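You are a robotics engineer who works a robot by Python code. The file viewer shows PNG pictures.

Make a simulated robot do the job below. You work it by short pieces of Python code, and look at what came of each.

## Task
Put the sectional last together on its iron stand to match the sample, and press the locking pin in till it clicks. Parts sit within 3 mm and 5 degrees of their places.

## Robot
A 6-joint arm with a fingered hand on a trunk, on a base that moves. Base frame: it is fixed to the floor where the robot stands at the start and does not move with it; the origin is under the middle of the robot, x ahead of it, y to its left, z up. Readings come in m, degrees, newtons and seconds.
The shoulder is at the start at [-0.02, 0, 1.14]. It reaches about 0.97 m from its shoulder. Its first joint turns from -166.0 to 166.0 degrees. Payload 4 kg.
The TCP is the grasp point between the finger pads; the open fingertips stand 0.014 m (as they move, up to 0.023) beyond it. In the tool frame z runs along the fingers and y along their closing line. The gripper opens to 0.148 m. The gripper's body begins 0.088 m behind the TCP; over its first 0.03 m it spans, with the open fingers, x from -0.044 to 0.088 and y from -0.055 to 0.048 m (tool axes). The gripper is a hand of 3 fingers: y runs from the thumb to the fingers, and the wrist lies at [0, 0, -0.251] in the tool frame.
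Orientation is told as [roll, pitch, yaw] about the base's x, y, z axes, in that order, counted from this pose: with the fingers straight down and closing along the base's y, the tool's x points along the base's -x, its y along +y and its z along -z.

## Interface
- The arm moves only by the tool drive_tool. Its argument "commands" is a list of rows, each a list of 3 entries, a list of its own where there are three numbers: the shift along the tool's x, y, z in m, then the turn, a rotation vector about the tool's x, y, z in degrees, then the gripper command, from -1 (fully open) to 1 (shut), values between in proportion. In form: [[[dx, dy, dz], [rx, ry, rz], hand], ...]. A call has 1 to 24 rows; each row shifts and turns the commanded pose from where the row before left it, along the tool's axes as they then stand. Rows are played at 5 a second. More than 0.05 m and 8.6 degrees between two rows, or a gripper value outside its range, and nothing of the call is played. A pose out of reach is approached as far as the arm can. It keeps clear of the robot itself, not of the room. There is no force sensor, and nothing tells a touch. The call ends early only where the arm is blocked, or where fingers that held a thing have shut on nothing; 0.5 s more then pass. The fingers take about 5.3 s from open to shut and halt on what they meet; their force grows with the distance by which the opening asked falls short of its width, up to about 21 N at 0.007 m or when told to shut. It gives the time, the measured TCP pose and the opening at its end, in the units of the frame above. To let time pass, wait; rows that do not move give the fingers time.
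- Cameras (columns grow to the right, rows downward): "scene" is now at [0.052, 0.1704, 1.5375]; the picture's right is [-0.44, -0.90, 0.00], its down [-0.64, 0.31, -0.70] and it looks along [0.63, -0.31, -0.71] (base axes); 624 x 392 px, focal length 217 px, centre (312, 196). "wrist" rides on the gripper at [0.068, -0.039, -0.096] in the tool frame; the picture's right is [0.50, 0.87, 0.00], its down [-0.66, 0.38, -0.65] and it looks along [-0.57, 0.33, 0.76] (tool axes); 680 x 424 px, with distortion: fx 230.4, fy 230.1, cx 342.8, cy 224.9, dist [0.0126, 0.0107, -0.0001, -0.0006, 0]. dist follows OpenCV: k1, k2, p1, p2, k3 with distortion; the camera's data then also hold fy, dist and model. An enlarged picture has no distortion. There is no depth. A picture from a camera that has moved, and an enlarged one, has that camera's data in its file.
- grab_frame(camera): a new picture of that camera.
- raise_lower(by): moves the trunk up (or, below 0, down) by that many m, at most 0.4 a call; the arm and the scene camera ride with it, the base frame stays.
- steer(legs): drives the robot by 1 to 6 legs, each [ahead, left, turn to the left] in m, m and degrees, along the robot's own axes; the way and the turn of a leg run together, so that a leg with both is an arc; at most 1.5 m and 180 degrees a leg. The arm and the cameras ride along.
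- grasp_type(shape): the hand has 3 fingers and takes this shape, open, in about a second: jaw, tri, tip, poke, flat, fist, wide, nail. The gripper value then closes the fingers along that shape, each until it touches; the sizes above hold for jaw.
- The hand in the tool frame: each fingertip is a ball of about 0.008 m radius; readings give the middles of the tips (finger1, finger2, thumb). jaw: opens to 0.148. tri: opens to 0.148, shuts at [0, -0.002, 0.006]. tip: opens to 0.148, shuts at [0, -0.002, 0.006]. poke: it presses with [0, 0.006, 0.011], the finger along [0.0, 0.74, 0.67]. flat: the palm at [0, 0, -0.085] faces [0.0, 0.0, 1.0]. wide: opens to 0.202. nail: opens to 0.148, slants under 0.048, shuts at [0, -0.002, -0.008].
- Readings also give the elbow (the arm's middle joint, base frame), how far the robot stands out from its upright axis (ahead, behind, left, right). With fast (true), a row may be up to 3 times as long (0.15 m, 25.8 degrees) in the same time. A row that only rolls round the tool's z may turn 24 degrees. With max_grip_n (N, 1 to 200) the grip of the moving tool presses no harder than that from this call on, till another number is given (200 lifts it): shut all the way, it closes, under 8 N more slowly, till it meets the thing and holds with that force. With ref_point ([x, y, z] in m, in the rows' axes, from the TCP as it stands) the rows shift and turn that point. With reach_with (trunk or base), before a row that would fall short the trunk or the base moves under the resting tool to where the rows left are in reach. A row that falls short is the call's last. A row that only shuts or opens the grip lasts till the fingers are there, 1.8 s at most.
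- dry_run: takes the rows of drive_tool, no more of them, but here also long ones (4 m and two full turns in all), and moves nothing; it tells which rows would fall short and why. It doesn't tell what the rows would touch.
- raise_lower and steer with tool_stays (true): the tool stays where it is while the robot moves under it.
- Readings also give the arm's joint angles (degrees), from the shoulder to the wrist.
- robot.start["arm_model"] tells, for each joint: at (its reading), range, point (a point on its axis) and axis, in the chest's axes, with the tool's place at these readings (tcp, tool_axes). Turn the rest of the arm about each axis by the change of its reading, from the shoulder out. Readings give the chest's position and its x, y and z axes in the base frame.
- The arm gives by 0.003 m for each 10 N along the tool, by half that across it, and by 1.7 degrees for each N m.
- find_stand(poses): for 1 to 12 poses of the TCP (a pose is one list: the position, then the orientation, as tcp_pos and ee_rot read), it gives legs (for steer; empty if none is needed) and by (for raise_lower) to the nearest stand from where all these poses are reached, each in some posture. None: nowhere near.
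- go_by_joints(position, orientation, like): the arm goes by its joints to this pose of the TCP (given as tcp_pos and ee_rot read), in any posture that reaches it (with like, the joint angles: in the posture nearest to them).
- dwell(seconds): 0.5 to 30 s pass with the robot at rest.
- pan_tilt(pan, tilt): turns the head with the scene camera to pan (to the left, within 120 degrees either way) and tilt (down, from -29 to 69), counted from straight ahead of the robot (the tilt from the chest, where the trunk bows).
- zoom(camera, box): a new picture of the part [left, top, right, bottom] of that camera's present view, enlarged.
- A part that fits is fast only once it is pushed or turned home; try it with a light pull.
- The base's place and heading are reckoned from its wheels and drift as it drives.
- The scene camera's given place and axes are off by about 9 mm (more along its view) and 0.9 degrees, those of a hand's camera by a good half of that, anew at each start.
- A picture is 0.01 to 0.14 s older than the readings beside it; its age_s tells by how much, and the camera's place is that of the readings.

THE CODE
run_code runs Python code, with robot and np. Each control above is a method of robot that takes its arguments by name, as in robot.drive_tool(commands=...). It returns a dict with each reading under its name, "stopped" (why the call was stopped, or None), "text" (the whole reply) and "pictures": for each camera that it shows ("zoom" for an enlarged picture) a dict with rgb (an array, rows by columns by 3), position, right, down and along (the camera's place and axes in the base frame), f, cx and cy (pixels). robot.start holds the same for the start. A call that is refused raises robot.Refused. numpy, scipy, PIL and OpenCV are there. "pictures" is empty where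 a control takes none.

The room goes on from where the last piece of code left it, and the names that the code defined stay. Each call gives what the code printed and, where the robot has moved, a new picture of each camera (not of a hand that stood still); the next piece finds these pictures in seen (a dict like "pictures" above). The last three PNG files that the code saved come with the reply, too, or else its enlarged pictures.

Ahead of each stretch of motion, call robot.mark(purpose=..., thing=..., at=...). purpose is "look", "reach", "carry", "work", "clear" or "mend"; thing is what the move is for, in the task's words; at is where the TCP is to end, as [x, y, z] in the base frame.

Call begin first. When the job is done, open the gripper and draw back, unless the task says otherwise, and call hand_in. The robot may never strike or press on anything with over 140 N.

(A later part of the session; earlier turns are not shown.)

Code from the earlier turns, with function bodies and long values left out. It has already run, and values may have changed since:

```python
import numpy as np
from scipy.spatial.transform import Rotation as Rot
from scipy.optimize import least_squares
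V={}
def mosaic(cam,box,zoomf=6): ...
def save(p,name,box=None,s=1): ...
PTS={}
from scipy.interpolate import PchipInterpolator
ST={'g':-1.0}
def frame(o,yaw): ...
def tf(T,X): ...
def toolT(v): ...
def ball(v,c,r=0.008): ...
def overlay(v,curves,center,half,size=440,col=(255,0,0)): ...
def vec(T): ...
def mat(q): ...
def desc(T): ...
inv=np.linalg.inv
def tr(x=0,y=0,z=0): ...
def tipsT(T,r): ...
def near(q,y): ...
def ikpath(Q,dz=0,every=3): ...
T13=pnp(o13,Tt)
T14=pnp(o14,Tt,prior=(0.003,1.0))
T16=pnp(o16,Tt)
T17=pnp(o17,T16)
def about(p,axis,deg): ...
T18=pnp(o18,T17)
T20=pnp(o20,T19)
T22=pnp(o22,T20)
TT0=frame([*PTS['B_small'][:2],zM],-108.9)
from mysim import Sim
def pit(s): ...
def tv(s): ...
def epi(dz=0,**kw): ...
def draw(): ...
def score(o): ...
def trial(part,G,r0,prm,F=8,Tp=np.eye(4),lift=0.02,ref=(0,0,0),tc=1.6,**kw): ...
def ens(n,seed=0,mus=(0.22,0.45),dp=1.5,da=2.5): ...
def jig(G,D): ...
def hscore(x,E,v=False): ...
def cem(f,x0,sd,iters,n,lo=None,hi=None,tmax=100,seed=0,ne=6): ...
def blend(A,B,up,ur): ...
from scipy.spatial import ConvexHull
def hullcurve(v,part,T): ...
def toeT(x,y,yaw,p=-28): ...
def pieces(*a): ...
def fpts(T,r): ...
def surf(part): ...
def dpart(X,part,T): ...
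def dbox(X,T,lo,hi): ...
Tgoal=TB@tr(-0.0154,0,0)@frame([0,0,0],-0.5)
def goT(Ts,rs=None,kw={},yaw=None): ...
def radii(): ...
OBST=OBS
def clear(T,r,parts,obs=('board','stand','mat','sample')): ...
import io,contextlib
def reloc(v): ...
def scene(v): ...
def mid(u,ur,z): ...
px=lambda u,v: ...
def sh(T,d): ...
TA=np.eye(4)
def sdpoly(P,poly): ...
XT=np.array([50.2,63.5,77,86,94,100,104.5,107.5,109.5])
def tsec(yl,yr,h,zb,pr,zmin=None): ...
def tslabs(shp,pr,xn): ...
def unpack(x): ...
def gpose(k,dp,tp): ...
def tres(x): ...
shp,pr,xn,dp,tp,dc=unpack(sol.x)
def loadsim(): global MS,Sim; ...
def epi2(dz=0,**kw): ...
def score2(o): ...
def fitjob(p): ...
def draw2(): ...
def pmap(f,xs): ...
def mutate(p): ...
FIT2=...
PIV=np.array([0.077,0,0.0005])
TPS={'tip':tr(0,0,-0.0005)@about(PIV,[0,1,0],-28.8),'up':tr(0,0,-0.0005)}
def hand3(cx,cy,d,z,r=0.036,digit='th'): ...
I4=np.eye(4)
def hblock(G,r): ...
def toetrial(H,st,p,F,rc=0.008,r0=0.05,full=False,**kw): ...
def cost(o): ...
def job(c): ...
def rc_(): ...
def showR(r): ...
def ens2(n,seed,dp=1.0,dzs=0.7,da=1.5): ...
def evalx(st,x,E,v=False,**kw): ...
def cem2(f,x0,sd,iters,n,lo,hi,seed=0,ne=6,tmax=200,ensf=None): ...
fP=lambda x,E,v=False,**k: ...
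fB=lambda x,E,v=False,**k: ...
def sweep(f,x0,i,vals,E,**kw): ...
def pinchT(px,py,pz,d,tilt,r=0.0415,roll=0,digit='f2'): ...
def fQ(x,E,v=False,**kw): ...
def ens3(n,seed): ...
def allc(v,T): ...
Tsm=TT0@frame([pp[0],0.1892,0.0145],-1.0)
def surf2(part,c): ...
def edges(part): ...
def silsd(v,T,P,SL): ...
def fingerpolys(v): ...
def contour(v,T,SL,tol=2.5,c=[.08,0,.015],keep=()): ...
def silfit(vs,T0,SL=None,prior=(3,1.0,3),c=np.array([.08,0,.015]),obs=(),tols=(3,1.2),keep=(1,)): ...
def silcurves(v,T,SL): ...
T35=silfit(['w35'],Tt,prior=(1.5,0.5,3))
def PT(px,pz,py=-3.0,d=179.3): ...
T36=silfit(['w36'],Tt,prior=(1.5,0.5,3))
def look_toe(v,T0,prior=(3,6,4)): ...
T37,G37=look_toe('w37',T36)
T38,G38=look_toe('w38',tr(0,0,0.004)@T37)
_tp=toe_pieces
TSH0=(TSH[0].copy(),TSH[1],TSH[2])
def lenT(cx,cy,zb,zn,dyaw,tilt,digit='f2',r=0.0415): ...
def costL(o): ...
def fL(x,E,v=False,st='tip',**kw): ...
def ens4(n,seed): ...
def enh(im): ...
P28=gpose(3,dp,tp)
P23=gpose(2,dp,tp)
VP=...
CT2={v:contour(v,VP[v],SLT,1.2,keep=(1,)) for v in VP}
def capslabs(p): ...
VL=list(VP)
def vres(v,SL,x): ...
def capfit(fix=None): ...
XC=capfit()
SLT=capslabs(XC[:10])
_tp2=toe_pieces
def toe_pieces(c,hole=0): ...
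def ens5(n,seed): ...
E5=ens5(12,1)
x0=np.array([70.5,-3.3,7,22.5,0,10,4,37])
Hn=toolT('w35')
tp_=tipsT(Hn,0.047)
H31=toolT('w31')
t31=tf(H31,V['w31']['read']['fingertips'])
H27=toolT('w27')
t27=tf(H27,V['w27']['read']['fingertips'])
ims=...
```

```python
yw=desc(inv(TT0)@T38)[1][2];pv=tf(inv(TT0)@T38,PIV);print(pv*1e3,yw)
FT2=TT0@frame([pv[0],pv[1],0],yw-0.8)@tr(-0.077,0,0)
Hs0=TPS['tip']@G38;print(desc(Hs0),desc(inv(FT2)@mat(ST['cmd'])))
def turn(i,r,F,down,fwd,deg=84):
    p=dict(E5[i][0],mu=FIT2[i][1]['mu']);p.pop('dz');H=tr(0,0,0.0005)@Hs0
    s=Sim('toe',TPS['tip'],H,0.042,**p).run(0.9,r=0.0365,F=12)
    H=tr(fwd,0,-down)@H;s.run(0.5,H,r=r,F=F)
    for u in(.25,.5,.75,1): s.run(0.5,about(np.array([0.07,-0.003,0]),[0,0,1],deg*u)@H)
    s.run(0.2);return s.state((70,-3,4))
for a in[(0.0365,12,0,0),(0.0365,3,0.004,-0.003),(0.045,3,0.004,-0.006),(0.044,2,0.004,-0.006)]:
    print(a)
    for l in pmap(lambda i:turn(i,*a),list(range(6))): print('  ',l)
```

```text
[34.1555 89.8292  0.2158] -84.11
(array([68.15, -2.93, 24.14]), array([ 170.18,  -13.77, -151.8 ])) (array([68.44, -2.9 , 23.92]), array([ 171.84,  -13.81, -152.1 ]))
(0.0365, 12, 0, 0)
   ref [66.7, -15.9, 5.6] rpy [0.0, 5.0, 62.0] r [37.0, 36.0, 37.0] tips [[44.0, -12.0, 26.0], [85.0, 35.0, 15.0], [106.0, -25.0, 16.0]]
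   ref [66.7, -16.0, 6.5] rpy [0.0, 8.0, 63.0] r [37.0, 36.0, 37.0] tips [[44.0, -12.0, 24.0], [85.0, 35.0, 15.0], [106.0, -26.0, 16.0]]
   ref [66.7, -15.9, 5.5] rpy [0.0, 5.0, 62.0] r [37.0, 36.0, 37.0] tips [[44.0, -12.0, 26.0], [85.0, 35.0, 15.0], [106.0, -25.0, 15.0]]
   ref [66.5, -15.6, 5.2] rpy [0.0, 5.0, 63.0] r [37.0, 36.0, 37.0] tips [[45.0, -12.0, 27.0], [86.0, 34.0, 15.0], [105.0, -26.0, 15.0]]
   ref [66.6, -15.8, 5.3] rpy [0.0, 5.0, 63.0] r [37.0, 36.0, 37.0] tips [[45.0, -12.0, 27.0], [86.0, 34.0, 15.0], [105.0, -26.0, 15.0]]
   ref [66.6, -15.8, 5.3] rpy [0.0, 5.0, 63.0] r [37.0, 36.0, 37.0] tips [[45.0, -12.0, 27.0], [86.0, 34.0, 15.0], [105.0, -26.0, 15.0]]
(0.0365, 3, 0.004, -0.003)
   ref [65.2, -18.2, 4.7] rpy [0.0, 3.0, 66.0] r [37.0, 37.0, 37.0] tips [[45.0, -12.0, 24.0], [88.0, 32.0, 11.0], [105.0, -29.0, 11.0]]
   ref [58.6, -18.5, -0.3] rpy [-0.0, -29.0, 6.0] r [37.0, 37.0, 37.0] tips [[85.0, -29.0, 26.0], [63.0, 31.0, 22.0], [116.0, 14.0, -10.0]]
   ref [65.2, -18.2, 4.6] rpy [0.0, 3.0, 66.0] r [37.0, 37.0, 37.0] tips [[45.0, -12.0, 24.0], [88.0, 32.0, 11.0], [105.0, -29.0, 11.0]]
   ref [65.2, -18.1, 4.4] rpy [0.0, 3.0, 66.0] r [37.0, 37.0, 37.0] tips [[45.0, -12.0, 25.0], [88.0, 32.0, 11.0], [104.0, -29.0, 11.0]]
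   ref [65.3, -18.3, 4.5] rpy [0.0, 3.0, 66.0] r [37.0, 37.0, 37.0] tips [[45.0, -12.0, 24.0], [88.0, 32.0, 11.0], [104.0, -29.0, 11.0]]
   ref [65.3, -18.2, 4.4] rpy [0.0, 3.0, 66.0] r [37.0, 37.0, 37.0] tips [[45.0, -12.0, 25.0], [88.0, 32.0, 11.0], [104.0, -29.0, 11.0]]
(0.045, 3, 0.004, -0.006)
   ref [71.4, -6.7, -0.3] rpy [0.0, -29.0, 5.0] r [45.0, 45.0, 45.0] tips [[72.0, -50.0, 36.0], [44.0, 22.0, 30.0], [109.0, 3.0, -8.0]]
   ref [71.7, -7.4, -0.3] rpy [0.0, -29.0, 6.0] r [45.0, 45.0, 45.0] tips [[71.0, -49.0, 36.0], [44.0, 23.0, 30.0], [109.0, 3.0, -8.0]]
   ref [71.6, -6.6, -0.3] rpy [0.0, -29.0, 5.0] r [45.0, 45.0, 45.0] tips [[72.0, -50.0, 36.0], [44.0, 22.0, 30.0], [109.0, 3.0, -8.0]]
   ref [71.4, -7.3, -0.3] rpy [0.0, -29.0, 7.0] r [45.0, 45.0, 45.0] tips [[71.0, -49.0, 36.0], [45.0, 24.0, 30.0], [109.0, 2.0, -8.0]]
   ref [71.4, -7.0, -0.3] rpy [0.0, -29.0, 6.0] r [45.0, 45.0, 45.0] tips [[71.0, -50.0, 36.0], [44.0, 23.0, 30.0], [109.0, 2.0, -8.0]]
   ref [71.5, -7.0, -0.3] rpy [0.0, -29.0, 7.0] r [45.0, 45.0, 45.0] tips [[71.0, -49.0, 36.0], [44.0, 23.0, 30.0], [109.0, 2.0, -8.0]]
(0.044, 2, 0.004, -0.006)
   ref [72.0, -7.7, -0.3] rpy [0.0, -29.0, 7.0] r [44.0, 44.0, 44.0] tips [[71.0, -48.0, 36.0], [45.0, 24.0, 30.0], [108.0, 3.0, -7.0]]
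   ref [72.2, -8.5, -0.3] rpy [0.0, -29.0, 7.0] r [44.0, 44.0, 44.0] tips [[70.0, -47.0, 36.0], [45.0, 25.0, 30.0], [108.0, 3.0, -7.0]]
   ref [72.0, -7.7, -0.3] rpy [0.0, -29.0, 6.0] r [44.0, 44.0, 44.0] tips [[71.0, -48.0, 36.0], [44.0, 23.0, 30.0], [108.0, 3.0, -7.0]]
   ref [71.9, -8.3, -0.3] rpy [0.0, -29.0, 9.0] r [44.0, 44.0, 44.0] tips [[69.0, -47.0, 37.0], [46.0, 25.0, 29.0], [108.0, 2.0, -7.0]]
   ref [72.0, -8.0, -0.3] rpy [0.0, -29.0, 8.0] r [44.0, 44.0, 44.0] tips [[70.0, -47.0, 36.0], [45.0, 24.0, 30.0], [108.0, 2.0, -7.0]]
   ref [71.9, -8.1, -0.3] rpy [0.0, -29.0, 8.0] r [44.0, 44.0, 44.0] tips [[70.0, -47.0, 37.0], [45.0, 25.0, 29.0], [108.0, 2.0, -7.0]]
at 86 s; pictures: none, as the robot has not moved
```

```python
def handf1(p,zn,dyaw,tilt=10,r=0.048):
    """lengthwise hand with the back finger's tip (radius r) at p (mm); nose tip zn higher"""
    H=lenT(0,0,0,zn,dyaw,tilt,r=r);H[:3,3]+=np.array(p)*1e-3-tf(H,[.866*r,.5*r,.0055]);return H
def push(i,y0,z,dist,adir):
    p=dict(E5[i][0],mu=FIT2[i][1]['mu']);p.pop('dz');H=handf1([24,y0,z],17,8)
    s=Sim('toe',TPS['tip'],H,0.048,**p).run(0.1);a=np.radians(adir)
    s.run(0.9,tr(dist*1e-3*np.cos(a),dist*1e-3*np.sin(a),0)@H).run(0.3);t=s.state((77,0,0.5));return t[:t.index(' r [')]
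for a in[(-1,22,17,0),(-1,24,19,0),(-1,20,16,0),(-8,22,18,0),(-14,20,20,0),(-20,17,20,0),(-8,22,18,-20),(-14,20,20,-15)]:
    print(a,pmap(lambda i:push(i,*a),list(range(4))))
```

```text
(-1, 22, 17, 0) ['ref [77.5, 0.0, -0.0] rpy [-0.0, -29.0, -0.0]', 'ref [78.0, 0.0, -0.0] rpy [-0.0, -29.0, -0.0]', 'ref [77.4, 0.0, -0.0] rpy [-0.0, -29.0, -0.0]', 'ref [78.1, 0.1, -0.0] rpy [-0.0, -29.0, -0.0]']
(-1, 24, 19, 0) ['ref [77.0, 0.0, -0.0] rpy [-0.0, -29.0, -0.0]', 'ref [77.0, 0.0, -0.0] rpy [-0.0, -29.0, -0.0]', 'ref [77.0, 0.0, -0.0] rpy [-0.0, -29.0, -0.0]', 'ref [77.0, 0.0, -0.0] rpy [-0.0, -29.0, -0.0]']
(-1, 20, 16, 0) ['ref [85.5, -0.0, -0.0] rpy [-0.0, -29.0, -6.0]', 'ref [78.3, 0.1, -0.0] rpy [0.0, -11.0, -2.0]', 'ref [85.6, -0.1, -0.0] rpy [-0.0, -29.0, -6.0]', 'ref [85.7, -0.2, -0.0] rpy [-0.0, -29.0, -5.0]']
(-8, 22, 18, 0) ['ref [77.0, 0.0, -0.0] rpy [0.0, -29.0, -0.0]', 'ref [77.0, 0.0, -0.0] rpy [0.0, -29.0, -0.0]', 'ref [77.0, 0.0, -0.0] rpy [0.0, -29.0, -0.0]', 'ref [77.0, 0.0, -0.0] rpy [0.0, -29.0, -0.0]']
(-14, 20, 20, 0) ['ref [77.0, 0.0, -0.0] rpy [0.0, -29.0, -0.0]', 'ref [77.4, 0.1, -0.0] rpy [0.0, -29.0, -0.0]', 'ref [77.0, 0.0, -0.0] rpy [0.0, -29.0, -0.0]', 'ref [77.2, 0.1, -0.0] rpy [0.0, -29.0, -0.0]']
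(-20, 17, 20, 0) ['ref [77.6, 0.2, -0.0] rpy [0.0, -29.0, -0.0]', 'ref [78.3, 0.5, -0.0] rpy [0.0, -29.0, -0.0]', 'ref [77.6, 0.2, -0.0] rpy [0.0, -29.0, -0.0]', 'ref [79.1, 0.9, -0.0] rpy [0.0, -29.0, -1.0]']
(-8, 22, 18, -20) ['ref [77.0, 0.0, -0.0] rpy [0.0, -29.0, -0.0]', 'ref [77.0, 0.0, -0.0] rpy [0.0, -29.0, -0.0]', 'ref [77.0, 0.0, -0.0] rpy [0.0, -29.0, -0.0]', 'ref [77.0, 0.0, -0.0] rpy [0.0, -29.0, -0.0]']
(-14, 20, 20, -15) ['ref [77.0, 0.0, -0.0] rpy [0.0, -29.0, -0.0]', 'ref [77.0, 0.0, -0.0] rpy [0.0, -29.0, -0.0]', 'ref [77.0, 0.0, -0.0] rpy [0.0, -29.0, -0.0]', 'ref [77.0, 0.0, -0.0] rpy [0.0, -29.0, -0.0]']
at 86 s; pictures: none, as the robot has not moved
```

```python
def handth(p,d2,z2,z1,r=0.046):
    """thumb tip at p (mm); f2 lies in direction d2 from it and z2 higher, f1 z1 higher"""
    H=hand3(0,0,d2+210,[0,z2,z1],r=r,digit='th');H[:3,3]+=np.array(p)*1e-3-tf(H,[0,-r,.0055]);return H
print((tipsT(handth([63,-38,9],45,30,26),0.046)*1e3).round())
def hook(i,P,mug,z=9.5):
    p=dict(E5[i][0],mu=FIT2[i][1]['mu'],mug=mug);p.pop('dz');Hs=[handth([x,y,z],d,30,26) for x,y,d in P]
    s=Sim('toe',TPS['tip'],Hs[0],0.046,**p).run(0.1);mx=-99
    for H in Hs[1:]: s.run(0.45,H);mx=max(mx,pit(s))
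    s.run(0.2);t=s.state((77,0,0.5));return t[4:t.index(' r [')]+' mx%d'%mx
for P in[[(62,-44,48),(62,-37,48),(74,-35,46),(85,-31,44),(95,-25,42)],[(62,-44,48),(62,-35.5,48),(74,-32,46),(85,-26,44),(94,-18,42)],[(62,-44,48),(62,-37,48),(74,-33,46),(84,-27,44),(92,-20,42)]]:
  for z in(8.5,10.5):
    print(P,z)
    for l in pmap(lambda a:hook(a[0],P,a[1],z),[(0,0.4),(1,0.6),(2,0.8),(3,1.0)]): print('    ',l)
```

```text
[[ 40.  34.  35.]
 [117.  13.  39.]
 [ 63. -38.   9.]]
[(62, -44, 48), (62, -37, 48), (74, -35, 46), (85, -31, 44), (95, -25, 42)] 8.5
     [83.8, 12.7, -0.0] rpy [0.0, -29.0, 23.0] mx-29
     [84.3, 13.0, -0.0] rpy [0.0, -29.0, 26.0] mx-29
     [85.8, 11.3, -0.0] rpy [-0.0, -29.0, 29.0] mx-29
     [86.2, 11.2, -0.0] rpy [-0.0, -29.0, 29.0] mx-29
[(62, -44, 48), (62, -37, 48), (74, -35, 46), (85, -31, 44), (95, -25, 42)] 10.5
     [79.4, 10.7, -0.0] rpy [0.0, -29.0, 12.0] mx-29
     [79.2, 10.9, -0.0] rpy [0.0, -29.0, 11.0] mx-29
     [78.9, 10.0, -0.0] rpy [0.0, -29.0, 13.0] mx-29
     [81.5, 10.2, -0.0] rpy [0.0, -29.0, 20.0] mx-29
[(62, -44, 48), (62, -35.5, 48), (74, -32, 46), (85, -26, 44), (94, -18, 42)] 8.5
     [85.6, 19.1, -0.0] rpy [-0.0, -29.0, 27.0] mx-29
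     [85.3, 19.4, -0.0] rpy [-0.0, -29.0, 27.0] mx-29
     [85.6, 18.4, -0.0] rpy [-0.0, -29.0, 28.0] mx-29
     [86.1, 18.3, -0.0] rpy [-0.0, -29.0, 27.0] mx-29
[(62, -44, 48), (62, -35.5, 48), (74, -32, 46), (85, -26, 44), (94, -18, 42)] 10.5
     [80.3, 18.6, -0.0] rpy [0.0, -29.0, 16.0] mx-29
     [79.7, 18.8, -0.0] rpy [0.0, -29.0, 16.0] mx-29
     [81.3, 17.7, -0.0] rpy [0.0, -29.0, 20.0] mx-29
     [84.6, 18.4, -0.0] rpy [-0.0, -29.0, 28.0] mx-29
[(62, -44, 48), (62, -37, 48), (74, -33, 46), (84, -27, 44), (92, -20, 42)] 8.5
     [84.8, 17.3, -0.0] rpy [-0.0, -29.0, 25.0] mx-29
     [84.4, 17.6, -0.0] rpy [-0.0, -29.0, 26.0] mx-29
     [84.8, 16.6, -0.0] rpy [-0.0, -29.0, 26.0] mx-29
     [85.1, 16.5, -0.0] rpy [-0.0, -29.0, 26.0] mx-29
[(62, -44, 48), (62, -37, 48), (74, -33, 46), (84, -27, 44), (92, -20, 42)] 10.5
     [80.3, 17.0, -0.0] rpy [0.0, -29.0, 16.0] mx-29
     [79.7, 17.2, -0.0] rpy [0.0, -29.0, 15.0] mx-29
     [82.4, 16.7, -0.0] rpy [0.0, -29.0, 24.0] mx-29
     [83.7, 16.7, -0.0] rpy [-0.0, -29.0, 26.0] mx-29
at 86 s; pictures: none, as the robot has not moved
```

```python
def hook2(i,P,mug,z):
    p=dict(E5[i][0],mu=FIT2[i][1]['mu']*0.9,mug=mug);p.pop('dz');Hs=[handth([x,y,z],d,30,26) for x,y,d in P]
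    s=Sim('toe',TPS['tip'],Hs[0],0.046,**p).run(0.1)
    for H in Hs[1:]: s.run(0.45,H)
    s.run(0.2);return s.T(s.pb)
def pth(x): return [(x[0],-44,48),(x[0],x[1],48),(74,x[2],46),(85,x[3],44),(x[4],x[5],42)]
def fH(x,E,v=False):
    out=[]
    for i,(mug,z,dy) in enumerate([(0.45,8,1),(0.7,9.3,-1),(0.9,8.3,-1),(0.6,9,1)]):
        T=hook2(i,[(a,b+dy,c) for a,b,c in pth(x)],mug,z);W=inv(TT0)@FT2@T;b=tf(W,[.042,-.003,.027])*1e3;n=tf(W,[.119,-.003,.007])*1e3;t=tf(W,[.082,.064,.025])*1e3
        out.append(max(0,b[1]-114)+max(0,53-n[1])+0.3*max(0,t[0]-100)+(30 if abs(desc(T)[1][1]+29)>4 else 0))
        if v: print(desc(T)[1],b.round(),n.round(),t.round())
    return np.mean(out)
mH,_=cem2(fH,[63,-36.5,-34,-30,96,-24],[2,1.5,1.5,2,3,2.5],4,24,[55,-42,-42,-40,88,-40],[68,-30,-25,-15,105,-10],tmax=80,ensf=lambda *a:None);fH(mH,None,True)
```

```text
0 5.9 [4.7 5.2 5.6 5.9] [ 62.  -35.8 -33.8 -28.6  96.6 -22. ] [1.9 1.4 1.1 1.9 2.8 2.5]
1 4.5 [4.4 4.5 5.  5.3] [ 63.2 -36.2 -33.1 -28.2  96.5 -21.3] [1.9 1.3 1.  1.5 2.4 1.9]
2 4.4 [2.7 3.9 3.9 4.4] [ 64.7 -36.9 -33.4 -28.4  96.5 -20.4] [2.  1.1 0.9 1.3 2.2 1.7]
3 3.4 [2.2 2.5 3.  3.4] [ 65.7 -36.8 -33.6 -28.2  97.3 -18.9] [1.8 1.  0.8 1.1 1.8 1.8]
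[ -0.   -28.9   30.97] [ 25. 116.   6.] [71. 54. 26.] [101. 126.  24.]
[  0.   -28.9   29.52] [ 24. 119.   6.] [68. 55. 26.] [100. 127.  24.]
[ -0.   -28.9   32.36] [ 22. 115.   6.] [69. 54. 26.] [ 97. 127.  24.]
[ -0.   -28.9   30.88] [ 25. 116.   6.] [71. 54. 26.] [101. 127.  24.]
at 86 s; pictures: none, as the robot has not moved
```

```python
OBST['spin']=lambda X:dbox(X,Tsm,[-9,-9,60],[9,9,83])
def camclear(T,obs=('sample','spin','pin','stand')):
    X=tf(T,[[0.068,-0.039,-0.096],[0.074,-0.042,-0.106]]);B=tf(T,[[0,0,-0.112]])
    return 'cam %.0f body %.0f'%(min([OBST[k](X) for k in obs]+[dpart(X,'heel',Tgoal)])-20,min([OBST[k](B) for k in obs]+[dpart(B,'heel',Tgoal)])-50)
K=np.array([[95,-43,14,92,-1,18],[90,-45,13.5,85,7,22],[80,-46.5,12,72,19,25],[70,-46,10,58,27,26],[64.5,-43,8.4,49,30,26],[65,-37,8.2,48,30,26],[74,-33.7,8.2,46,30,26],[85,-28.7,8.2,44,30,26],[96,-22,8.2,42,30,26]],float)
tk=np.array([0,1.6,3.6,5.6,7.2,8.6,10,11.8,14]);KK=PchipInterpolator(tk,K)(np.arange(15))
Ts=[FT2@handth(k[:3],*k[3:]) for k in KK];Ttoe=FT2@TPS['tip']
prev=mat(ST['cmd'])
for T in Ts:
    print('%.1f'%np.degrees(Rot.from_matrix(prev[:3,:3].T@T[:3,:3]).magnitude()),clear(T,0.046,[('toe',Ttoe),('sole',Tgoal)],obs=('board','stand','sample','pin')),camclear(T));prev=T
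ikpath([near(vec(T),-190) for T in Ts]);
```

```text
5.3 toe[8, 5, 6] sole[99, 39, 16] board 11 stand 14 sample 11 pin 23 cam 70 body 53
5.7 toe[10, 7, 6] sole[99, 35, 19] board 13 stand 17 sample 11 pin 30 cam 67 body 48
7.0 toe[11, 9, 6] sole[99, 31, 25] board 15 stand 20 sample 11 pin 36 cam 60 body 45
8.7 toe[12, 9, 5] sole[100, 28, 35] board 16 stand 20 sample 10 pin 44 cam 46 body 44
8.5 toe[13, 10, 5] sole[99, 26, 45] board 16 stand 19 sample 11 pin 49 cam 31 body 47
8.4 toe[13, 11, 5] sole[98, 23, 54] board 16 stand 19 sample 12 pin 55 cam 17 body 50
7.5 toe[13, 12, 5] sole[97, 21, 59] board 15 stand 19 sample 13 pin 60 cam 5 body 41
6.3 toe[14, 13, 4] sole[95, 19, 63] board 16 stand 18 sample 15 pin 55 cam -2 body 34
1.1 toe[16, 14, 0] sole[95, 19, 62] board 16 stand 18 sample 16 pin 51 cam -8 body 33
0.9 toe[18, 17, -3] sole[93, 17, 60] board 17 stand 17 sample 18 pin 46 cam -11 body 34
1.5 toe[18, 24, -8] sole[85, 10, 53] board 23 stand 15 sample 27 pin 40 cam -7 body 41
1.2 toe[19, 31, -11] sole[78, 4, 46] board 29 stand 15 sample 34 pin 35 cam -5 body 46
1.0 toe[20, 37, -11] sole[72, 1, 40] board 35 stand 15 sample 40 pin 31 cam -1 body 51
0.9 toe[22, 43, -10] sole[67, 1, 35] board 40 stand 15 sample 46 pin 27 cam 3 body 49
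0.9 toe[25, 49, -8] sole[63, 2, 30] board 45 stand 15 sample 51 pin 23 cam 7 body 48
[[11, 30, 112, 7, 15, 55], [3, 33, 106, -33, 30, 112], [1, 41, 90, -27, 54, 126], [2, 43, 87, -24, 59, 129], [3, 40, 91, -23, 58, 132], [3, 39, 94, -23, 57, 134]]
at 86 s; pictures: none, as the robot has not moved
```

```python
K=np.array([[95,-43,14,92,-1,18],[90,-45,13.5,86,4,20],[80,-46,12,74,11,21],[70,-45.5,10,62,14,22],[64.5,-43,8.4,55,15,22],[65,-37,8.2,54,16,22],[74,-33.7,8.2,55,17,22],[85,-28.7,8.2,57,18,22],[96,-22,8.2,58,19,22]],float)
tk=np.array([0,1.3,3,4.7,6.1,7.5,9,10.8,13]);KK=PchipInterpolator(tk,K)(np.arange(14))
Ts=[FT2@handth(k[:3],*k[3:]) for k in KK]
prev=mat(ST['cmd'])
for T in Ts:
    print('%.1f'%np.degrees(Rot.from_matrix(prev[:3,:3].T@T[:3,:3]).magnitude()),clear(T,0.046,[('toe',Ttoe),('sole',Tgoal)],obs=('board','stand','sample','pin')),camclear(T));prev=T
ikpath([near(vec(T),-190) for T in Ts]);
```

```text
5.3 toe[8, 5, 6] sole[99, 39, 16] board 11 stand 14 sample 11 pin 23 cam 70 body 53
5.5 toe[9, 6, 6] sole[99, 35, 20] board 12 stand 17 sample 10 pin 30 cam 65 body 49
7.4 toe[10, 7, 5] sole[100, 31, 28] board 12 stand 21 sample 9 pin 36 cam 55 body 48
8.4 toe[10, 7, 5] sole[101, 27, 39] board 11 stand 19 sample 8 pin 43 cam 42 body 48
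7.7 toe[11, 6, 4] sole[101, 23, 49] board 11 stand 16 sample 8 pin 48 cam 30 body 49
6.7 toe[11, 5, 4] sole[100, 19, 57] board 10 stand 13 sample 9 pin 52 cam 19 body 50
5.1 toe[12, 5, 4] sole[99, 17, 63] board 10 stand 11 sample 10 pin 54 cam 10 body 49
1.3 toe[14, 8, 0] sole[99, 17, 62] board 10 stand 11 sample 11 pin 51 cam 7 body 49
0.6 toe[15, 12, -3] sole[98, 17, 60] board 11 stand 10 sample 12 pin 49 cam 7 body 50
0.9 toe[15, 18, -8] sole[92, 13, 53] board 14 stand 5 sample 18 pin 45 cam 12 body 52
1.2 toe[15, 24, -11] sole[88, 11, 46] board 17 stand 3 sample 22 pin 42 cam 17 body 50
1.0 toe[16, 30, -11] sole[84, 11, 40] board 21 stand 3 sample 26 pin 38 cam 21 body 48
0.7 toe[17, 35, -9] sole[81, 12, 34] board 24 stand 3 sample 31 pin 34 cam 25 body 48
0.4 toe[19, 41, -7] sole[77, 14, 29] board 28 stand 4 sample 34 pin 31 cam 28 body 47
[[11, 30, 112, 7, 15, 55], [5, 33, 106, -26, 29, 107], [4, 36, 99, -25, 40, 125], [4, 36, 100, -25, 41, 124], [5, 35, 103, -27, 40, 123], [5, 34, 104, -27, 40, 122]]
at 86 s; pictures: none, as the robot has not moved
```

```python
K=np.array([[94,-43,14,91,-1,18],[89,-45,13.5,85,4,20],[80,-46,12,74,10,21],[70,-45.5,10,63,13,22],[64.5,-43,8.6,57,14,22],[65,-37,8.2,56,16,22],[74,-33.7,8.2,56,18.5,22],[85,-28.7,8.2,57,20,22],[96,-22,8.2,58,21,22]],float)
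KK=PchipInterpolator(tk,K)(np.arange(14));Ts=[FT2@handth(k[:3],*k[3:]) for k in KK]
robot.mark(purpose='mend',thing='toe',at=[float(x) for x in Ts[-1][:3,3]])
goT([mat(ST['cmd'])]+Ts[:7],[0.046]*8)
FT=FT2
T39,G39=look_toe('w39',T38,prior=(3,1,4))
Ttrue=Ttoe@G39;print('thumb in floor frame',(tipsT(Ttrue,0.046)*1e3).round(1),KK[6])
```

```text
{'stopped': None, 'clock': 88.7, 'tcp_pos': [0.7227, -0.0058, 0.8992], 'ee_rot': [15.3, 5.9, 163.9], 'opening': 0.0766, 'fingertips': [[0.0406, 0.0232, 0.0062], [-0.0394, 0.0231, 0.0056], [-0.0005, -0.0456, 0.005]], 'joint angles': [4.1, 35.8, 0.0, 99.7, -25.8, 38.3, 123.5], 'chest position': [0.1662, 0.0998, 1.1433]}
silfit [ 1.88  1.98 -0.24 -0.06  0.22  0.19] {'w39': (160, 0.1)}
(array([46.8, 45.7, 45.6]), array([6.2, 5.6, 5. ])) toe in FT [75.7 -2.3 -0. ] [ -1.55 -29.71   0.92] tips in toe [[49.9, 24.9, 51.7], [115.2, 21.6, 5.5], [70.3, -42.8, 13.9]] G (array([81.67, -0.6 , 27.87]), array([164.69, -35.67, 177.31]))
thumb in floor frame [[752.7 -38.5 905.4]
 [676.6 -16.7 895.8]
 [735.2  35.3 881. ]] [ 64.5491 -43.2504   8.6516  57.1591  13.91    22.    ]
at 89 s; pictures: scene, wrist, a.png
```

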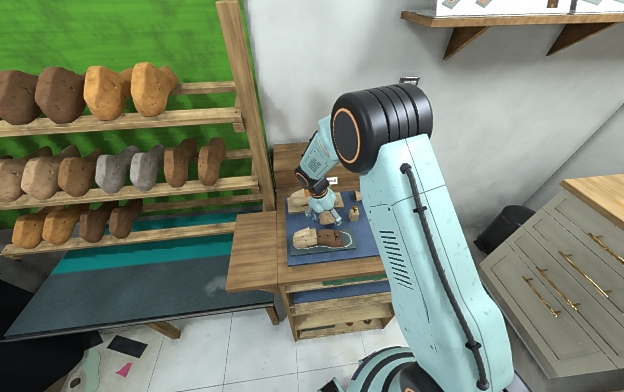

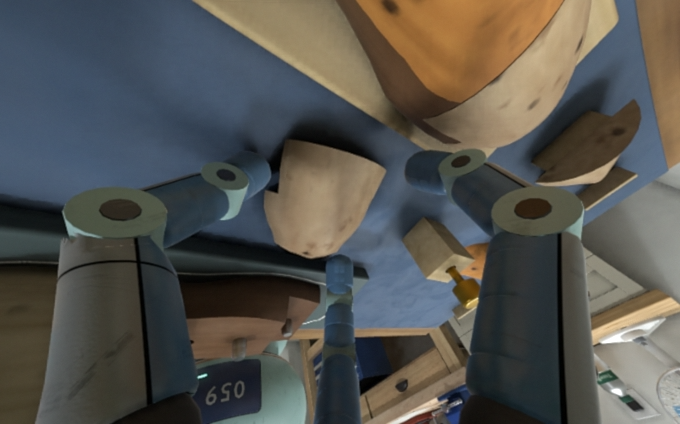

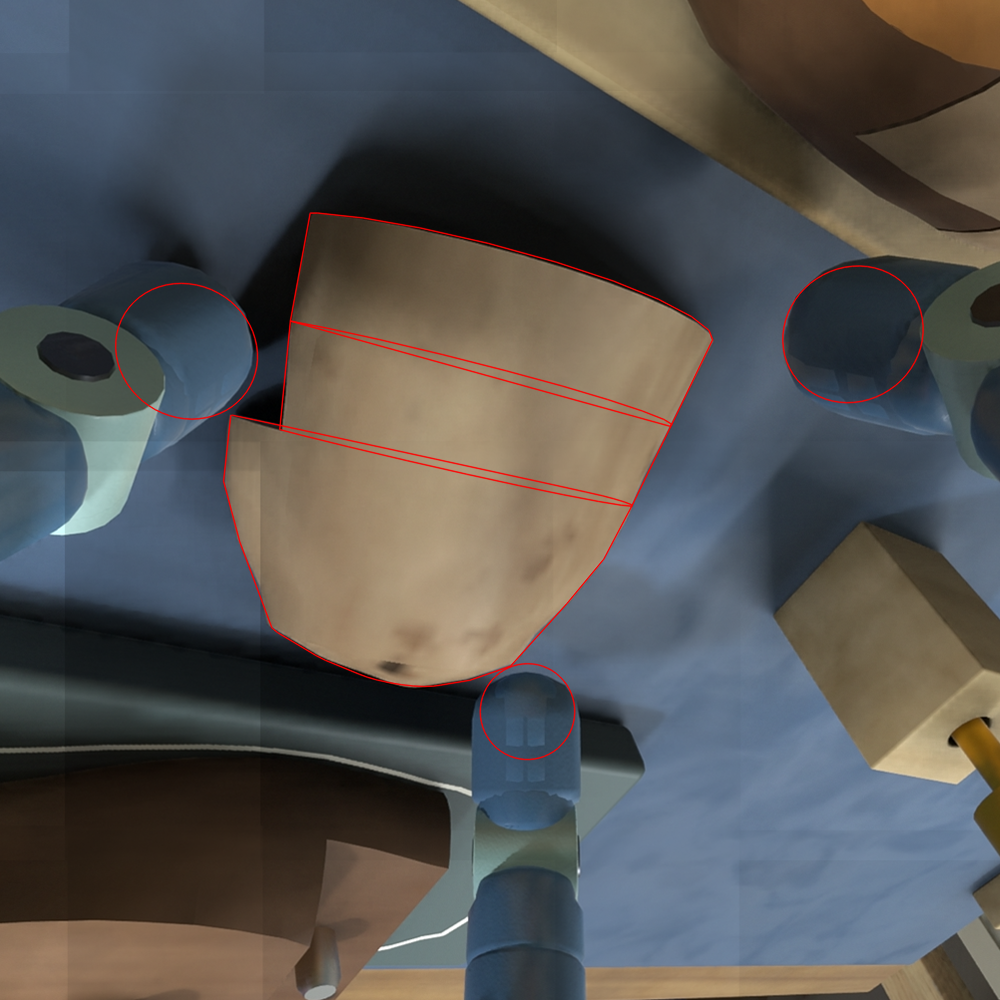

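```python
goT(Ts[7:],[0.046]*7)
scene('s40');V['w40']=mosaic('wrist',[100,0,640,400],4)
Tg_=FT2@frame([0.086,0.013,0],29)@tr(-0.077,0,0)@TPS['tip']
T40=silfit(['w40'],Tg_,prior=(6,1,10),tols=(8,5,3,1.2));print((tf(inv(FT2)@T40,PIV)*1e3).round(1),desc(inv(FT2)@T40)[1])
save(overlay('w40',silcurves('w40',T40,SLT),tf(T40,[.08,0,.02]),0.09,900),'a.png');save(overlay('s40',silcurves('s40',T40,SLT),tf(T40,[.08,0,.02]),0.1,800),'b.png')
```

```text
{'stopped': None, 'clock': 90.4, 'tcp_pos': [0.6897, -0.0182, 0.9008], 'ee_rot': [18.2, 0.8, 164.2], 'opening': 0.0766, 'fingertips': [[0.0406, 0.0232, 0.0062], [-0.0394, 0.0231, 0.0056], [-0.0005, -0.0456, 0.005]], 'joint angles': [4.9, 34.9, 0.0, 101.8, -26.2, 42.5, 121.7], 'chest position': [0.166, 0.0998, 1.1433]}
['P_top', 'mat_NL', 'box_NR', 'O_cR', 'O_cL', 'O_k', 'Q_b', 'Q_i', 'A_hole', 'A_pT', 'A_knot']
locate s40 11 [0.5 0.4 0.2 0.6 0.3 0.4 0.1 0.6 1.4 1.  0.1] [-0.1  0.3  0. ]
silfit [-1.08 -3.05  1.64  0.61  1.2  -7.42] {'w40': (151, 0.07)}
[86.9 15.6  1.7] [ -0.96 -29.85  22.05]
at 90 s; pictures: scene, wrist, a.png, b.png
```

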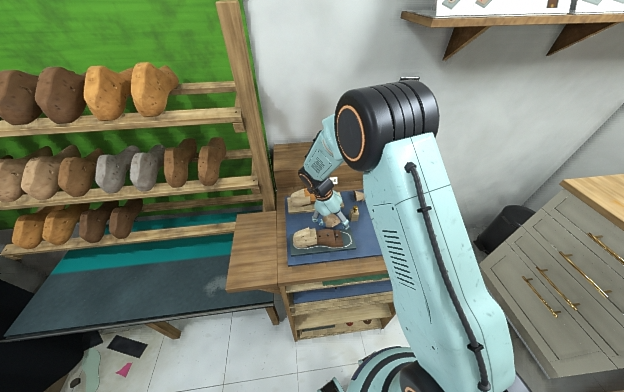

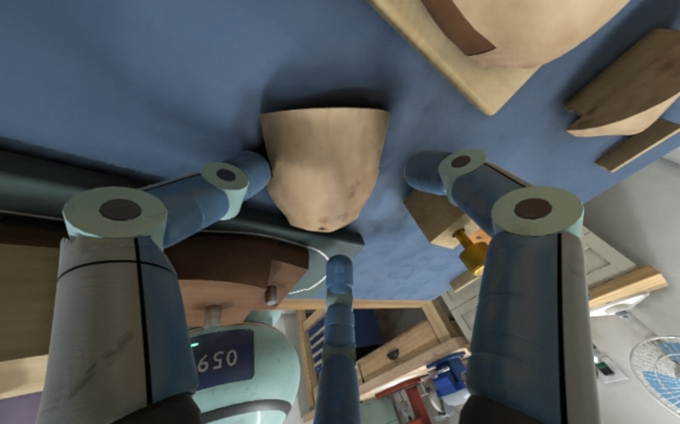

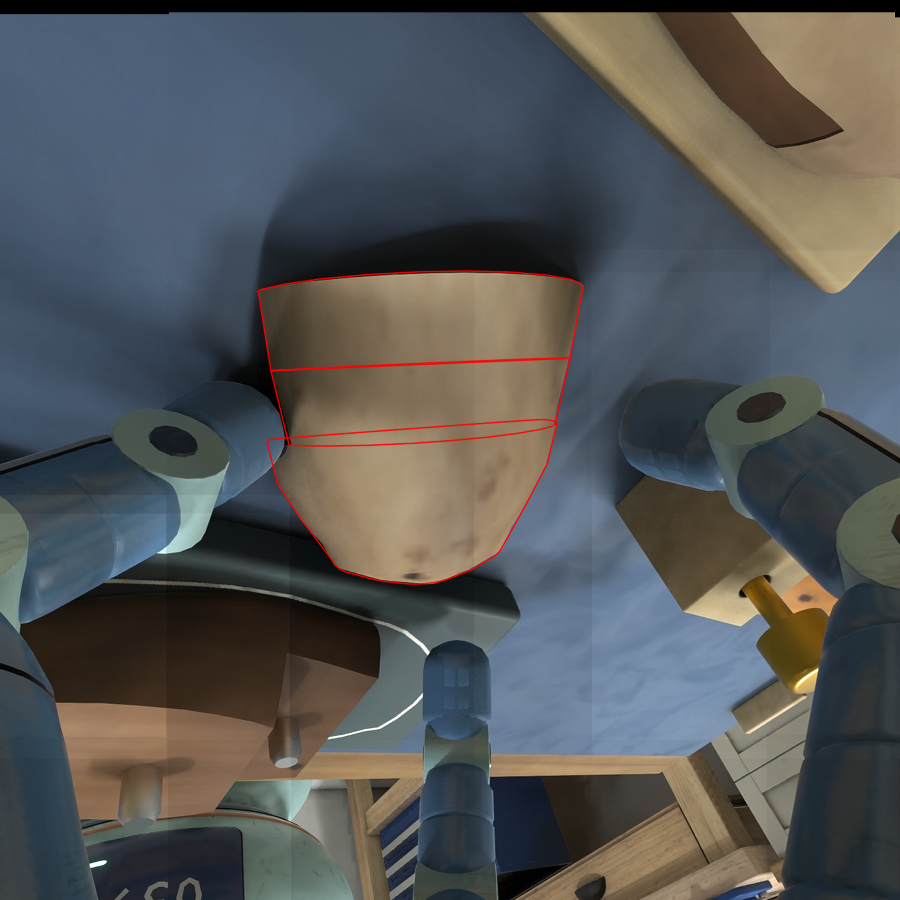

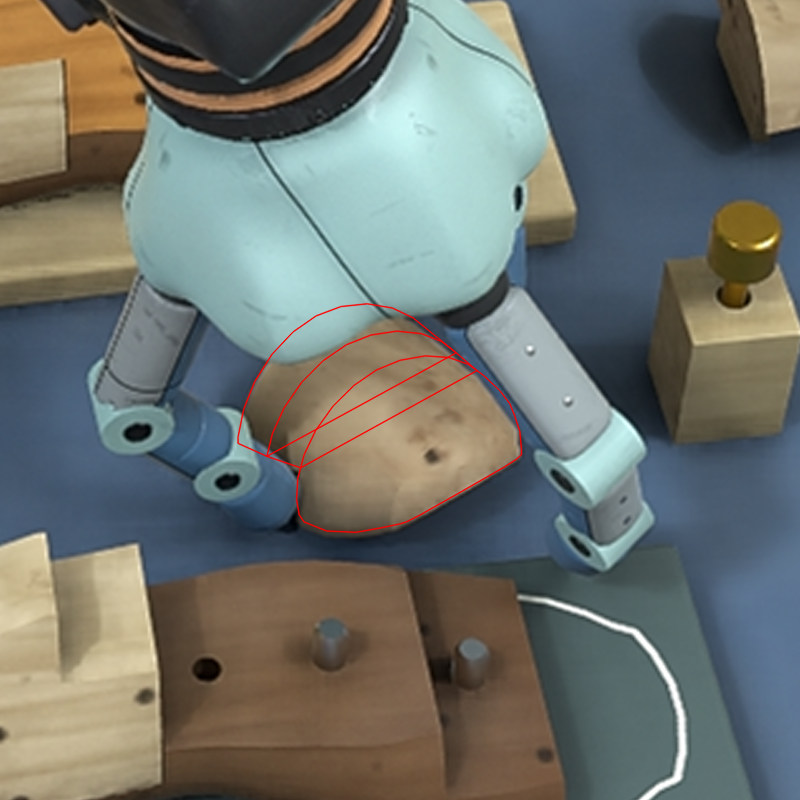

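```python
print({n:(tf(inv(TT0),PTS[n])*1e3).round(1).tolist() for n in('sign_TL','sign_TR','box_NR','box_NL','P_top','O_cR','O_cL')})
OBST['sign']=lambda X:dbox(X,TT0,[tf(inv(TT0),PTS['sign_TL'])[0]*1e3-3,tf(inv(TT0),PTS['sign_TL'])[1]*1e3-15,0],[tf(inv(TT0),PTS['sign_TR'])[0]*1e3+3,300,tf(inv(TT0),PTS['sign_TL'])[2]*1e3])
yw=desc(inv(TT0)@T40)[1][2];pv=tf(inv(TT0)@T40,PIV)
FT3=TT0@frame([pv[0],pv[1],0],yw+0.4)@tr(-0.077,0,0);FT=FT3;Ttoe=FT3@TPS['tip']
def lenT(cx,cy,zb,zn,dyaw,tilt,digit='f1',r=0.0415):
    ro=np.degrees(np.arcsin((zn-zb)/(r*1732)));return pinchT(cx,cy,(zb+zn)/2,90+dyaw,tilt,r=r,roll=-ro,digit=digit)
E6=[(dict(p,dz=0.0005),I4) for p,D in ens5(14,3)];x0=np.array([69.5,-3.3,7.5,23.2,0,8,3,38])
for F in(2,3,5):
    x0[6]=F;sweep(fL,x0,3,np.arange(20.5,26,0.5),E6)
x0[6]=3
print('now',(tipsT(inv(FT3)@toolT('w40'),0.046)*1e3).round(1).tolist(),'goal',(tipsT(lenT(*x0[:6]),0.049)*1e3).round(1).tolist())
```

```text
{'sign_TL': [28.6, 238.7, 82.7], 'sign_TR': [98.7, 237.6, 83.1], 'box_NR': [145.7, 79.3, 40.4], 'box_NL': [118.2, 79.4, 40.2], 'P_top': [132.3, 93.5, 66.6], 'O_cR': [89.8, -24.9, 14.8], 'O_cL': [90.3, 15.7, 14.8]}
3 {'20.5': 23.4, '21.0': 23.3, '21.5': 15.3, '22.0': 2.2, '22.5': 1.9, '23.0': 1.6, '23.5': 1.1, '24.0': 0.8, '24.5': 1.1, '25.0': 25.0, '25.5': 25.0}
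3 {'20.5': 23.4, '21.0': 23.3, '21.5': 17.7, '22.0': 2.7, '22.5': 2.4, '23.0': 2.1, '23.5': 1.6, '24.0': 1.3, '24.5': 1.7, '25.0': 25.0, '25.5': 25.0}
3 {'20.5': 23.4, '21.0': 25.0, '21.5': 25.0, '22.0': 3.9, '22.5': 3.4, '23.0': 3.1, '23.5': 2.6, '24.0': 2.4, '24.5': 2.7, '25.0': 25.0, '25.5': 25.0}
now [[60.5, 37.8, 32.1], [133.0, 4.7, 30.9], [69.2, -38.2, 10.0]] goal [[67.5, 65.8, 24.3], [111.1, -6.9, 23.6], [28.3, -6.9, 5.1]]
at 90 s; pictures: none, as the robot has not moved
```

```python
x0=np.array([69.8,-3.3,9.8,23.0,0,5,3,38]);sweep(fL,x0,3,np.arange(20.5,26,0.5),E6);sweep(fL,x0,0,[66,68,69,70,71,72,73],E6)
RO=0.0495;HG=lenT(71,-3.3,10.8,24,0,5);tg=tf(HG,[[0,-RO,.0055],[-.866*RO,.5*RO,.0055],[.866*RO,.5*RO,.0055]])*1e3;print(tg.round(1))
t0=tf(inv(FT3)@mat(ST['cmd']),[[0,-RO,.0055],[-.866*RO,.5*RO,.0055],[.866*RO,.5*RO,.0055]])*1e3
kk=lambda t:[*t[0],np.degrees(np.arctan2(*(t[1]-t[0])[1::-1])),t[1,2]-t[0,2],t[2,2]-t[0,2]]
print(np.round(kk(t0),1));ERR=(inv(FT3)@Ttoe@inv(T40)@toolT('w40'))[:3,3]-(inv(FT3)@mat(ST['cmd']))[:3,3];print(ERR*1e3)
K=np.array([kk(t0+ERR*1e3),[56,-44,10.5,31,20,21],[42,-39.5,10.5,25,19,19],[33,-28,10.5,16,18,17],[29.5,-16,10,7,17,15],kk(tg)],float)
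tk=np.array([0,1.6,3,4.3,5.6,8]);KK=PchipInterpolator(tk,K)(np.arange(1,9));Ts=[FT3@handth(k[:3],*k[3:],r=RO) for k in KK]
prev=mat(ST['cmd'])
for T in Ts:
    print('%.1f'%np.degrees(Rot.from_matrix(prev[:3,:3].T@T[:3,:3]).magnitude()),clear(T,RO,[('toe',Ttoe),('sole',Tgoal)],obs=('board','stand','sample','pin','mat')),camclear(T,('sample','spin','pin','sign')));prev=T
print(desc(inv(FT3@HG)@Ts[-1]))
qa=near(vec(Ts[-1]),-220);qb=near(vec(Tgoal@inv(Ttoe)@Ts[-1]),-170);print(qa,qb)
ikpath([near(vec(T),-210) for T in Ts]+list(np.linspace(qa,qb,10)));
```

```text
3 {'20.5': 23.3, '21.0': 21.7, '21.5': 2.9, '22.0': 2.4, '22.5': 2.2, '23.0': 1.7, '23.5': 1.3, '24.0': 1.2, '24.5': 20.0, '25.0': 25.0, '25.5': 25.0}
0 {'66': 1.7, '68': 1.7, '69': 1.7, '70': 1.7, '71': 1.7, '72': 1.4, '73': 25.0}
[[ 28.9  -7.3   9.2]
 [113.2  -7.3  24.9]
 [ 69.9  66.7  23.4]]
[ 69.7 -41.3   7.1  34.2  22.6  23.7]
[-1.2192 -0.4659  0.3767]
3.3 toe[16, 23, 4] sole[83, 8, 37] board 23 stand 7 sample 29 pin 33 mat 2 cam 20 body 51
3.1 toe[17, 16, 5] sole[87, 6, 46] board 19 stand 7 sample 24 pin 36 mat 2 cam 12 body 56
4.8 toe[19, 9, 4] sole[92, 8, 57] board 15 stand 6 sample 20 pin 35 mat 3 cam 2 body 49
7.0 toe[23, 5, 1] sole[95, 10, 66] board 12 stand 6 sample 20 pin 29 mat 2 cam -3 body 42
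7.6 toe[28, 4, 1] sole[95, 11, 73] board 13 stand 6 sample 26 pin 19 mat 2 cam 11 body 40
5.5 toe[31, 3, 2] sole[94, 10, 77] board 15 stand 5 sample 27 pin 12 mat 2 cam 23 body 40
3.6 toe[33, 3, 3] sole[93, 9, 79] board 13 stand 4 sample 23 pin 7 mat 2 cam 27 body 42
1.7 toe[33, 3, 3] sole[92, 9, 80] board 12 stand 3 sample 21 pin 4 mat 1 cam 27 body 43
(array([-0.38, -0.  ,  0.01]), array([ 0.01, -0.09,  0.45]))
[   0.7086   -0.0313    0.8981   11.6486   -1.01   -231.4623] [   0.6316   -0.0106    0.9138  -13.7298   12.9822 -172.2128]
[[5, 35, 101, -23, 43, 122], [7, 39, 92, -15, 50, 126], [11, 40, 90, -9, 52, 135], [11, 37, 96, -9, 45, 131], [14, 29, 111, 0, 29, 101], [20, 26, 119, 31, 25, 47], [25, 26, 120, 43, 32, 19]]
at 90 s; pictures: none, as the robot has not moved
```

```python
K=np.array([kk(t0+ERR*1e3),[56,-44,11,30,18,16],[42,-39.5,11.5,23,16,10],[32,-28,11,14.5,15.5,10],[29.3,-16,10,6,16,12.5],kk(tg)],float);K[-1,3]-=0.45
KK=PchipInterpolator(tk,K)(np.arange(1,9));Ts=[FT3@tr(*-ERR*0.7)@handth(k[:3],*k[3:],r=RO) for k in KK]
prev=mat(ST['cmd']);okk=True
for T in Ts:
    cc=camclear(T,('sample','spin','pin','sign'));okk&=float(cc.split()[1])>=7
    print('%.1f'%np.degrees(Rot.from_matrix(prev[:3,:3].T@T[:3,:3]).magnitude()),clear(T,RO,[('toe',Ttoe),('sole',Tgoal)],obs=('board','stand','sample','pin','mat')),cc);prev=T
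if okk:
    robot.mark(purpose='reach',thing='toe',at=[float(x) for x in Ts[-1][:3,3]])
    goT(Ts,[RO]*8)
    T41,G41=look_toe('w41',T40,prior=(2,0.7,3));scene('s41')
    print('nominal tips in toe at r=46',(tf(G41,[[0,-.046,.0055],[-.866*.046,.023,.0055]])*1e3).round(1).tolist(),'want',(tf(inv(TPS['tip'])@lenT(69.8,-3.3,10,23.2,0,5),[[0,-.046,.0055],[-.866*.046,.023,.0055]])*1e3).round(1).tolist())
    save(overlay('s41',silcurves('s41',T41,SLT)+[ball('s41',p) for p in tipsT(toolT('w41'),RO)],tf(T41,[.08,0,.02]),0.07,800),'b.png')
```

```text
5.1 toe[14, 24, 4] sole[82, 8, 37] board 23 stand 6 sample 29 pin 31 mat 2 cam 17 body 54
5.1 toe[13, 17, 5] sole[86, 5, 45] board 18 stand 5 sample 23 pin 33 mat 3 cam 8 body 56
6.2 toe[15, 10, 4] sole[89, 5, 56] board 13 stand 4 sample 20 pin 31 mat 3 cam -2 body 46
6.5 toe[20, 5, 1] sole[93, 9, 66] board 10 stand 4 sample 21 pin 26 mat 3 cam 3 body 42
7.0 toe[26, 4, 1] sole[93, 9, 73] board 13 stand 4 sample 27 pin 17 mat 2 cam 17 body 41
5.1 toe[30, 4, 2] sole[93, 8, 76] board 16 stand 3 sample 27 pin 10 mat 2 cam 27 body 42
3.4 toe[32, 4, 2] sole[92, 8, 79] board 14 stand 3 sample 23 pin 5 mat 1 cam 27 body 43
1.5 toe[33, 4, 2] sole[91, 8, 80] board 12 stand 2 sample 21 pin 3 mat 1 cam 28 body 43
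at 90 s; pictures: none, as the robot has not moved
```

```python
K=np.array([kk(t0+ERR*1e3),[58,-41,16,30,20,20],[43,-31,21,22,18,17],[31,-19,21,12,17,15],[27,-10,16,4,16,14.5],kk(tg)],float);K[-1,3]-=0.45
tk=np.array([0,1.6,3,4.4,5.8,8])
KK=PchipInterpolator(tk,K)(np.arange(1,9));Ts=[FT3@tr(*-ERR*0.7)@handth(k[:3],*k[3:],r=RO) for k in KK]
prev=mat(ST['cmd']);okk=True
for T in Ts:
    cc=camclear(T,('sample','spin','pin','sign'));okk&=float(cc.split()[1])>=7 and min(dpart(p,'toe',Ttoe) for p in fpts(T,RO))>8.8
    print('%.1f'%np.degrees(Rot.from_matrix(prev[:3,:3].T@T[:3,:3]).magnitude()),clear(T,RO,[('toe',Ttoe),('sole',Tgoal)],obs=('board','stand','sample','pin','mat')),cc);prev=T
if okk:
    robot.mark(purpose='reach',thing='toe',at=[float(x) for x in Ts[-1][:3,3]])
    goT(Ts,[RO]*8)
    T41,G41=look_toe('w41',T40,prior=(2,0.7,3));scene('s41')
    print('nominal tips in toe at r=46',(tf(G41,[[0,-.046,.0055],[-.866*.046,.023,.0055]])*1e3).round(1).tolist(),'want',(tf(inv(TPS['tip'])@lenT(69.8,-3.3,10,23.2,0,5),[[0,-.046,.0055],[-.866*.046,.023,.0055]])*1e3).round(1).tolist())
    save(overlay('s41',silcurves('s41',T41,SLT)+[ball('s41',p) for p in tipsT(toolT('w41'),RO)],tf(T41,[.08,0,.02]),0.07,800),'b.png')
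```

```text
3.9 toe[19, 26, 2] sole[83, 12, 35] board 26 stand 11 sample 32 pin 29 mat 5 cam 21 body 55
4.2 toe[23, 22, 4] sole[87, 10, 44] board 25 stand 14 sample 30 pin 29 mat 10 cam 15 body 62
6.4 toe[30, 17, 3] sole[94, 14, 57] board 22 stand 15 sample 27 pin 25 mat 13 cam 9 body 54
7.4 toe[34, 11, 1] sole[98, 16, 69] board 19 stand 15 sample 27 pin 21 mat 13 cam 14 body 47
6.7 toe[37, 8, 0] sole[98, 16, 76] board 18 stand 14 sample 30 pin 15 mat 11 cam 24 body 44
4.7 toe[36, 4, 1] sole[96, 13, 80] board 15 stand 9 sample 24 pin 10 mat 7 cam 29 body 43
2.7 toe[34, 3, 2] sole[94, 11, 81] board 13 stand 6 sample 22 pin 6 mat 4 cam 28 body 43
1.2 toe[33, 4, 2] sole[91, 8, 80] board 12 stand 2 sample 21 pin 3 mat 1 cam 28 body 43
at 90 s; pictures: none, as the robot has not moved
```

```python
K=np.array([kk(t0+ERR*1e3),[58,-42,16,30,20,20],[42,-32,22,22,18,17],[29,-20,22,12,17,15],[26,-10,16,4,16,14.5],kk(tg)],float);K[-1,3]-=0.45
KK=PchipInterpolator(tk,K)(np.arange(1,9));Ts=[FT3@tr(*-ERR*0.7)@handth(k[:3],*k[3:],r=RO) for k in KK]
okk=all(float(camclear(T,('sample','spin','pin','sign')).split()[1])>=7 and min(dpart(p,'toe',Ttoe) for p in fpts(T,RO))>9.3 for T in Ts);print(okk)
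if okk:
    robot.mark(purpose='reach',thing='toe',at=[float(x) for x in Ts[-1][:3,3]])
    goT(Ts,[RO]*8)
    T41,G41=look_toe('w41',T40,prior=(2,0.7,3));scene('s41')
    print('nominal tips in toe at r=46',(tf(G41,[[0,-.046,.0055],[-.866*.046,.023,.0055]])*1e3).round(1).tolist(),'want',(tf(inv(TPS['tip'])@lenT(69.8,-3.3,10,23.2,0,5),[[0,-.046,.0055],[-.866*.046,.023,.0055]])*1e3).round(1).tolist())
    save(overlay('s41',silcurves('s41',T41,SLT)+[ball('s41',p) for p in tipsT(toolT('w41'),RO)],tf(T41,[.08,0,.02]),0.07,800),'b.png')
```

```text
True
{'stopped': None, 'clock': 92.4, 'tcp_pos': [0.7088, -0.0321, 0.8988], 'ee_rot': [11.8, -0.9, 128.0], 'opening': 0.0821, 'fingertips': [[0.0422, 0.0239, 0.0063], [-0.0433, 0.0244, 0.0057], [0.0001, -0.0491, 0.0047]], 'joint angles': [10.9, 40.4, 0.0, 89.4, -8.9, 52.5, 137.3], 'chest position': [0.166, 0.0998, 1.1433]}
silfit [ 0.63 -0.82 -2.32 -1.77 -0.12  2.51] {'w41': (156, 0.09)}
(array([48.5, 49.7, 49.1]), array([6.3, 5.7, 4.7])) toe in FT [76.5  1.5 -0.6] [  1.08 -30.01   1.09] tips in toe [[83.9, 65.1, 21.5], [120.3, -10.4, 4.2], [40.2, -6.0, 33.4]] G (array([83.38, 16.29, 24.94]), array([-164.51,  -11.98,  115.29]))
['I_fR', 'P_top', 'mat_NL', 'box_NR', 'box_NL', 'O_cR', 'O_cL', 'O_k', 'Q_b', 'Q_i', 'A_hole', 'A_pT', 'A_knot']
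locate s41 13 [1.  0.6 0.5 0.3 0.4 0.9 0.3 1.  0.2 1.  1.5 0.8 0. ] [-0.2  0.3 -0. ]
nominal tips in toe at r=46 [[42.6, -4.6, 31.8], [117.7, -8.0, 5.5]] want [[40.8, -5.5, 30.8], [116.5, -5.5, 5.9]]
at 92 s; pictures: scene, wrist, a.png, b.png
```

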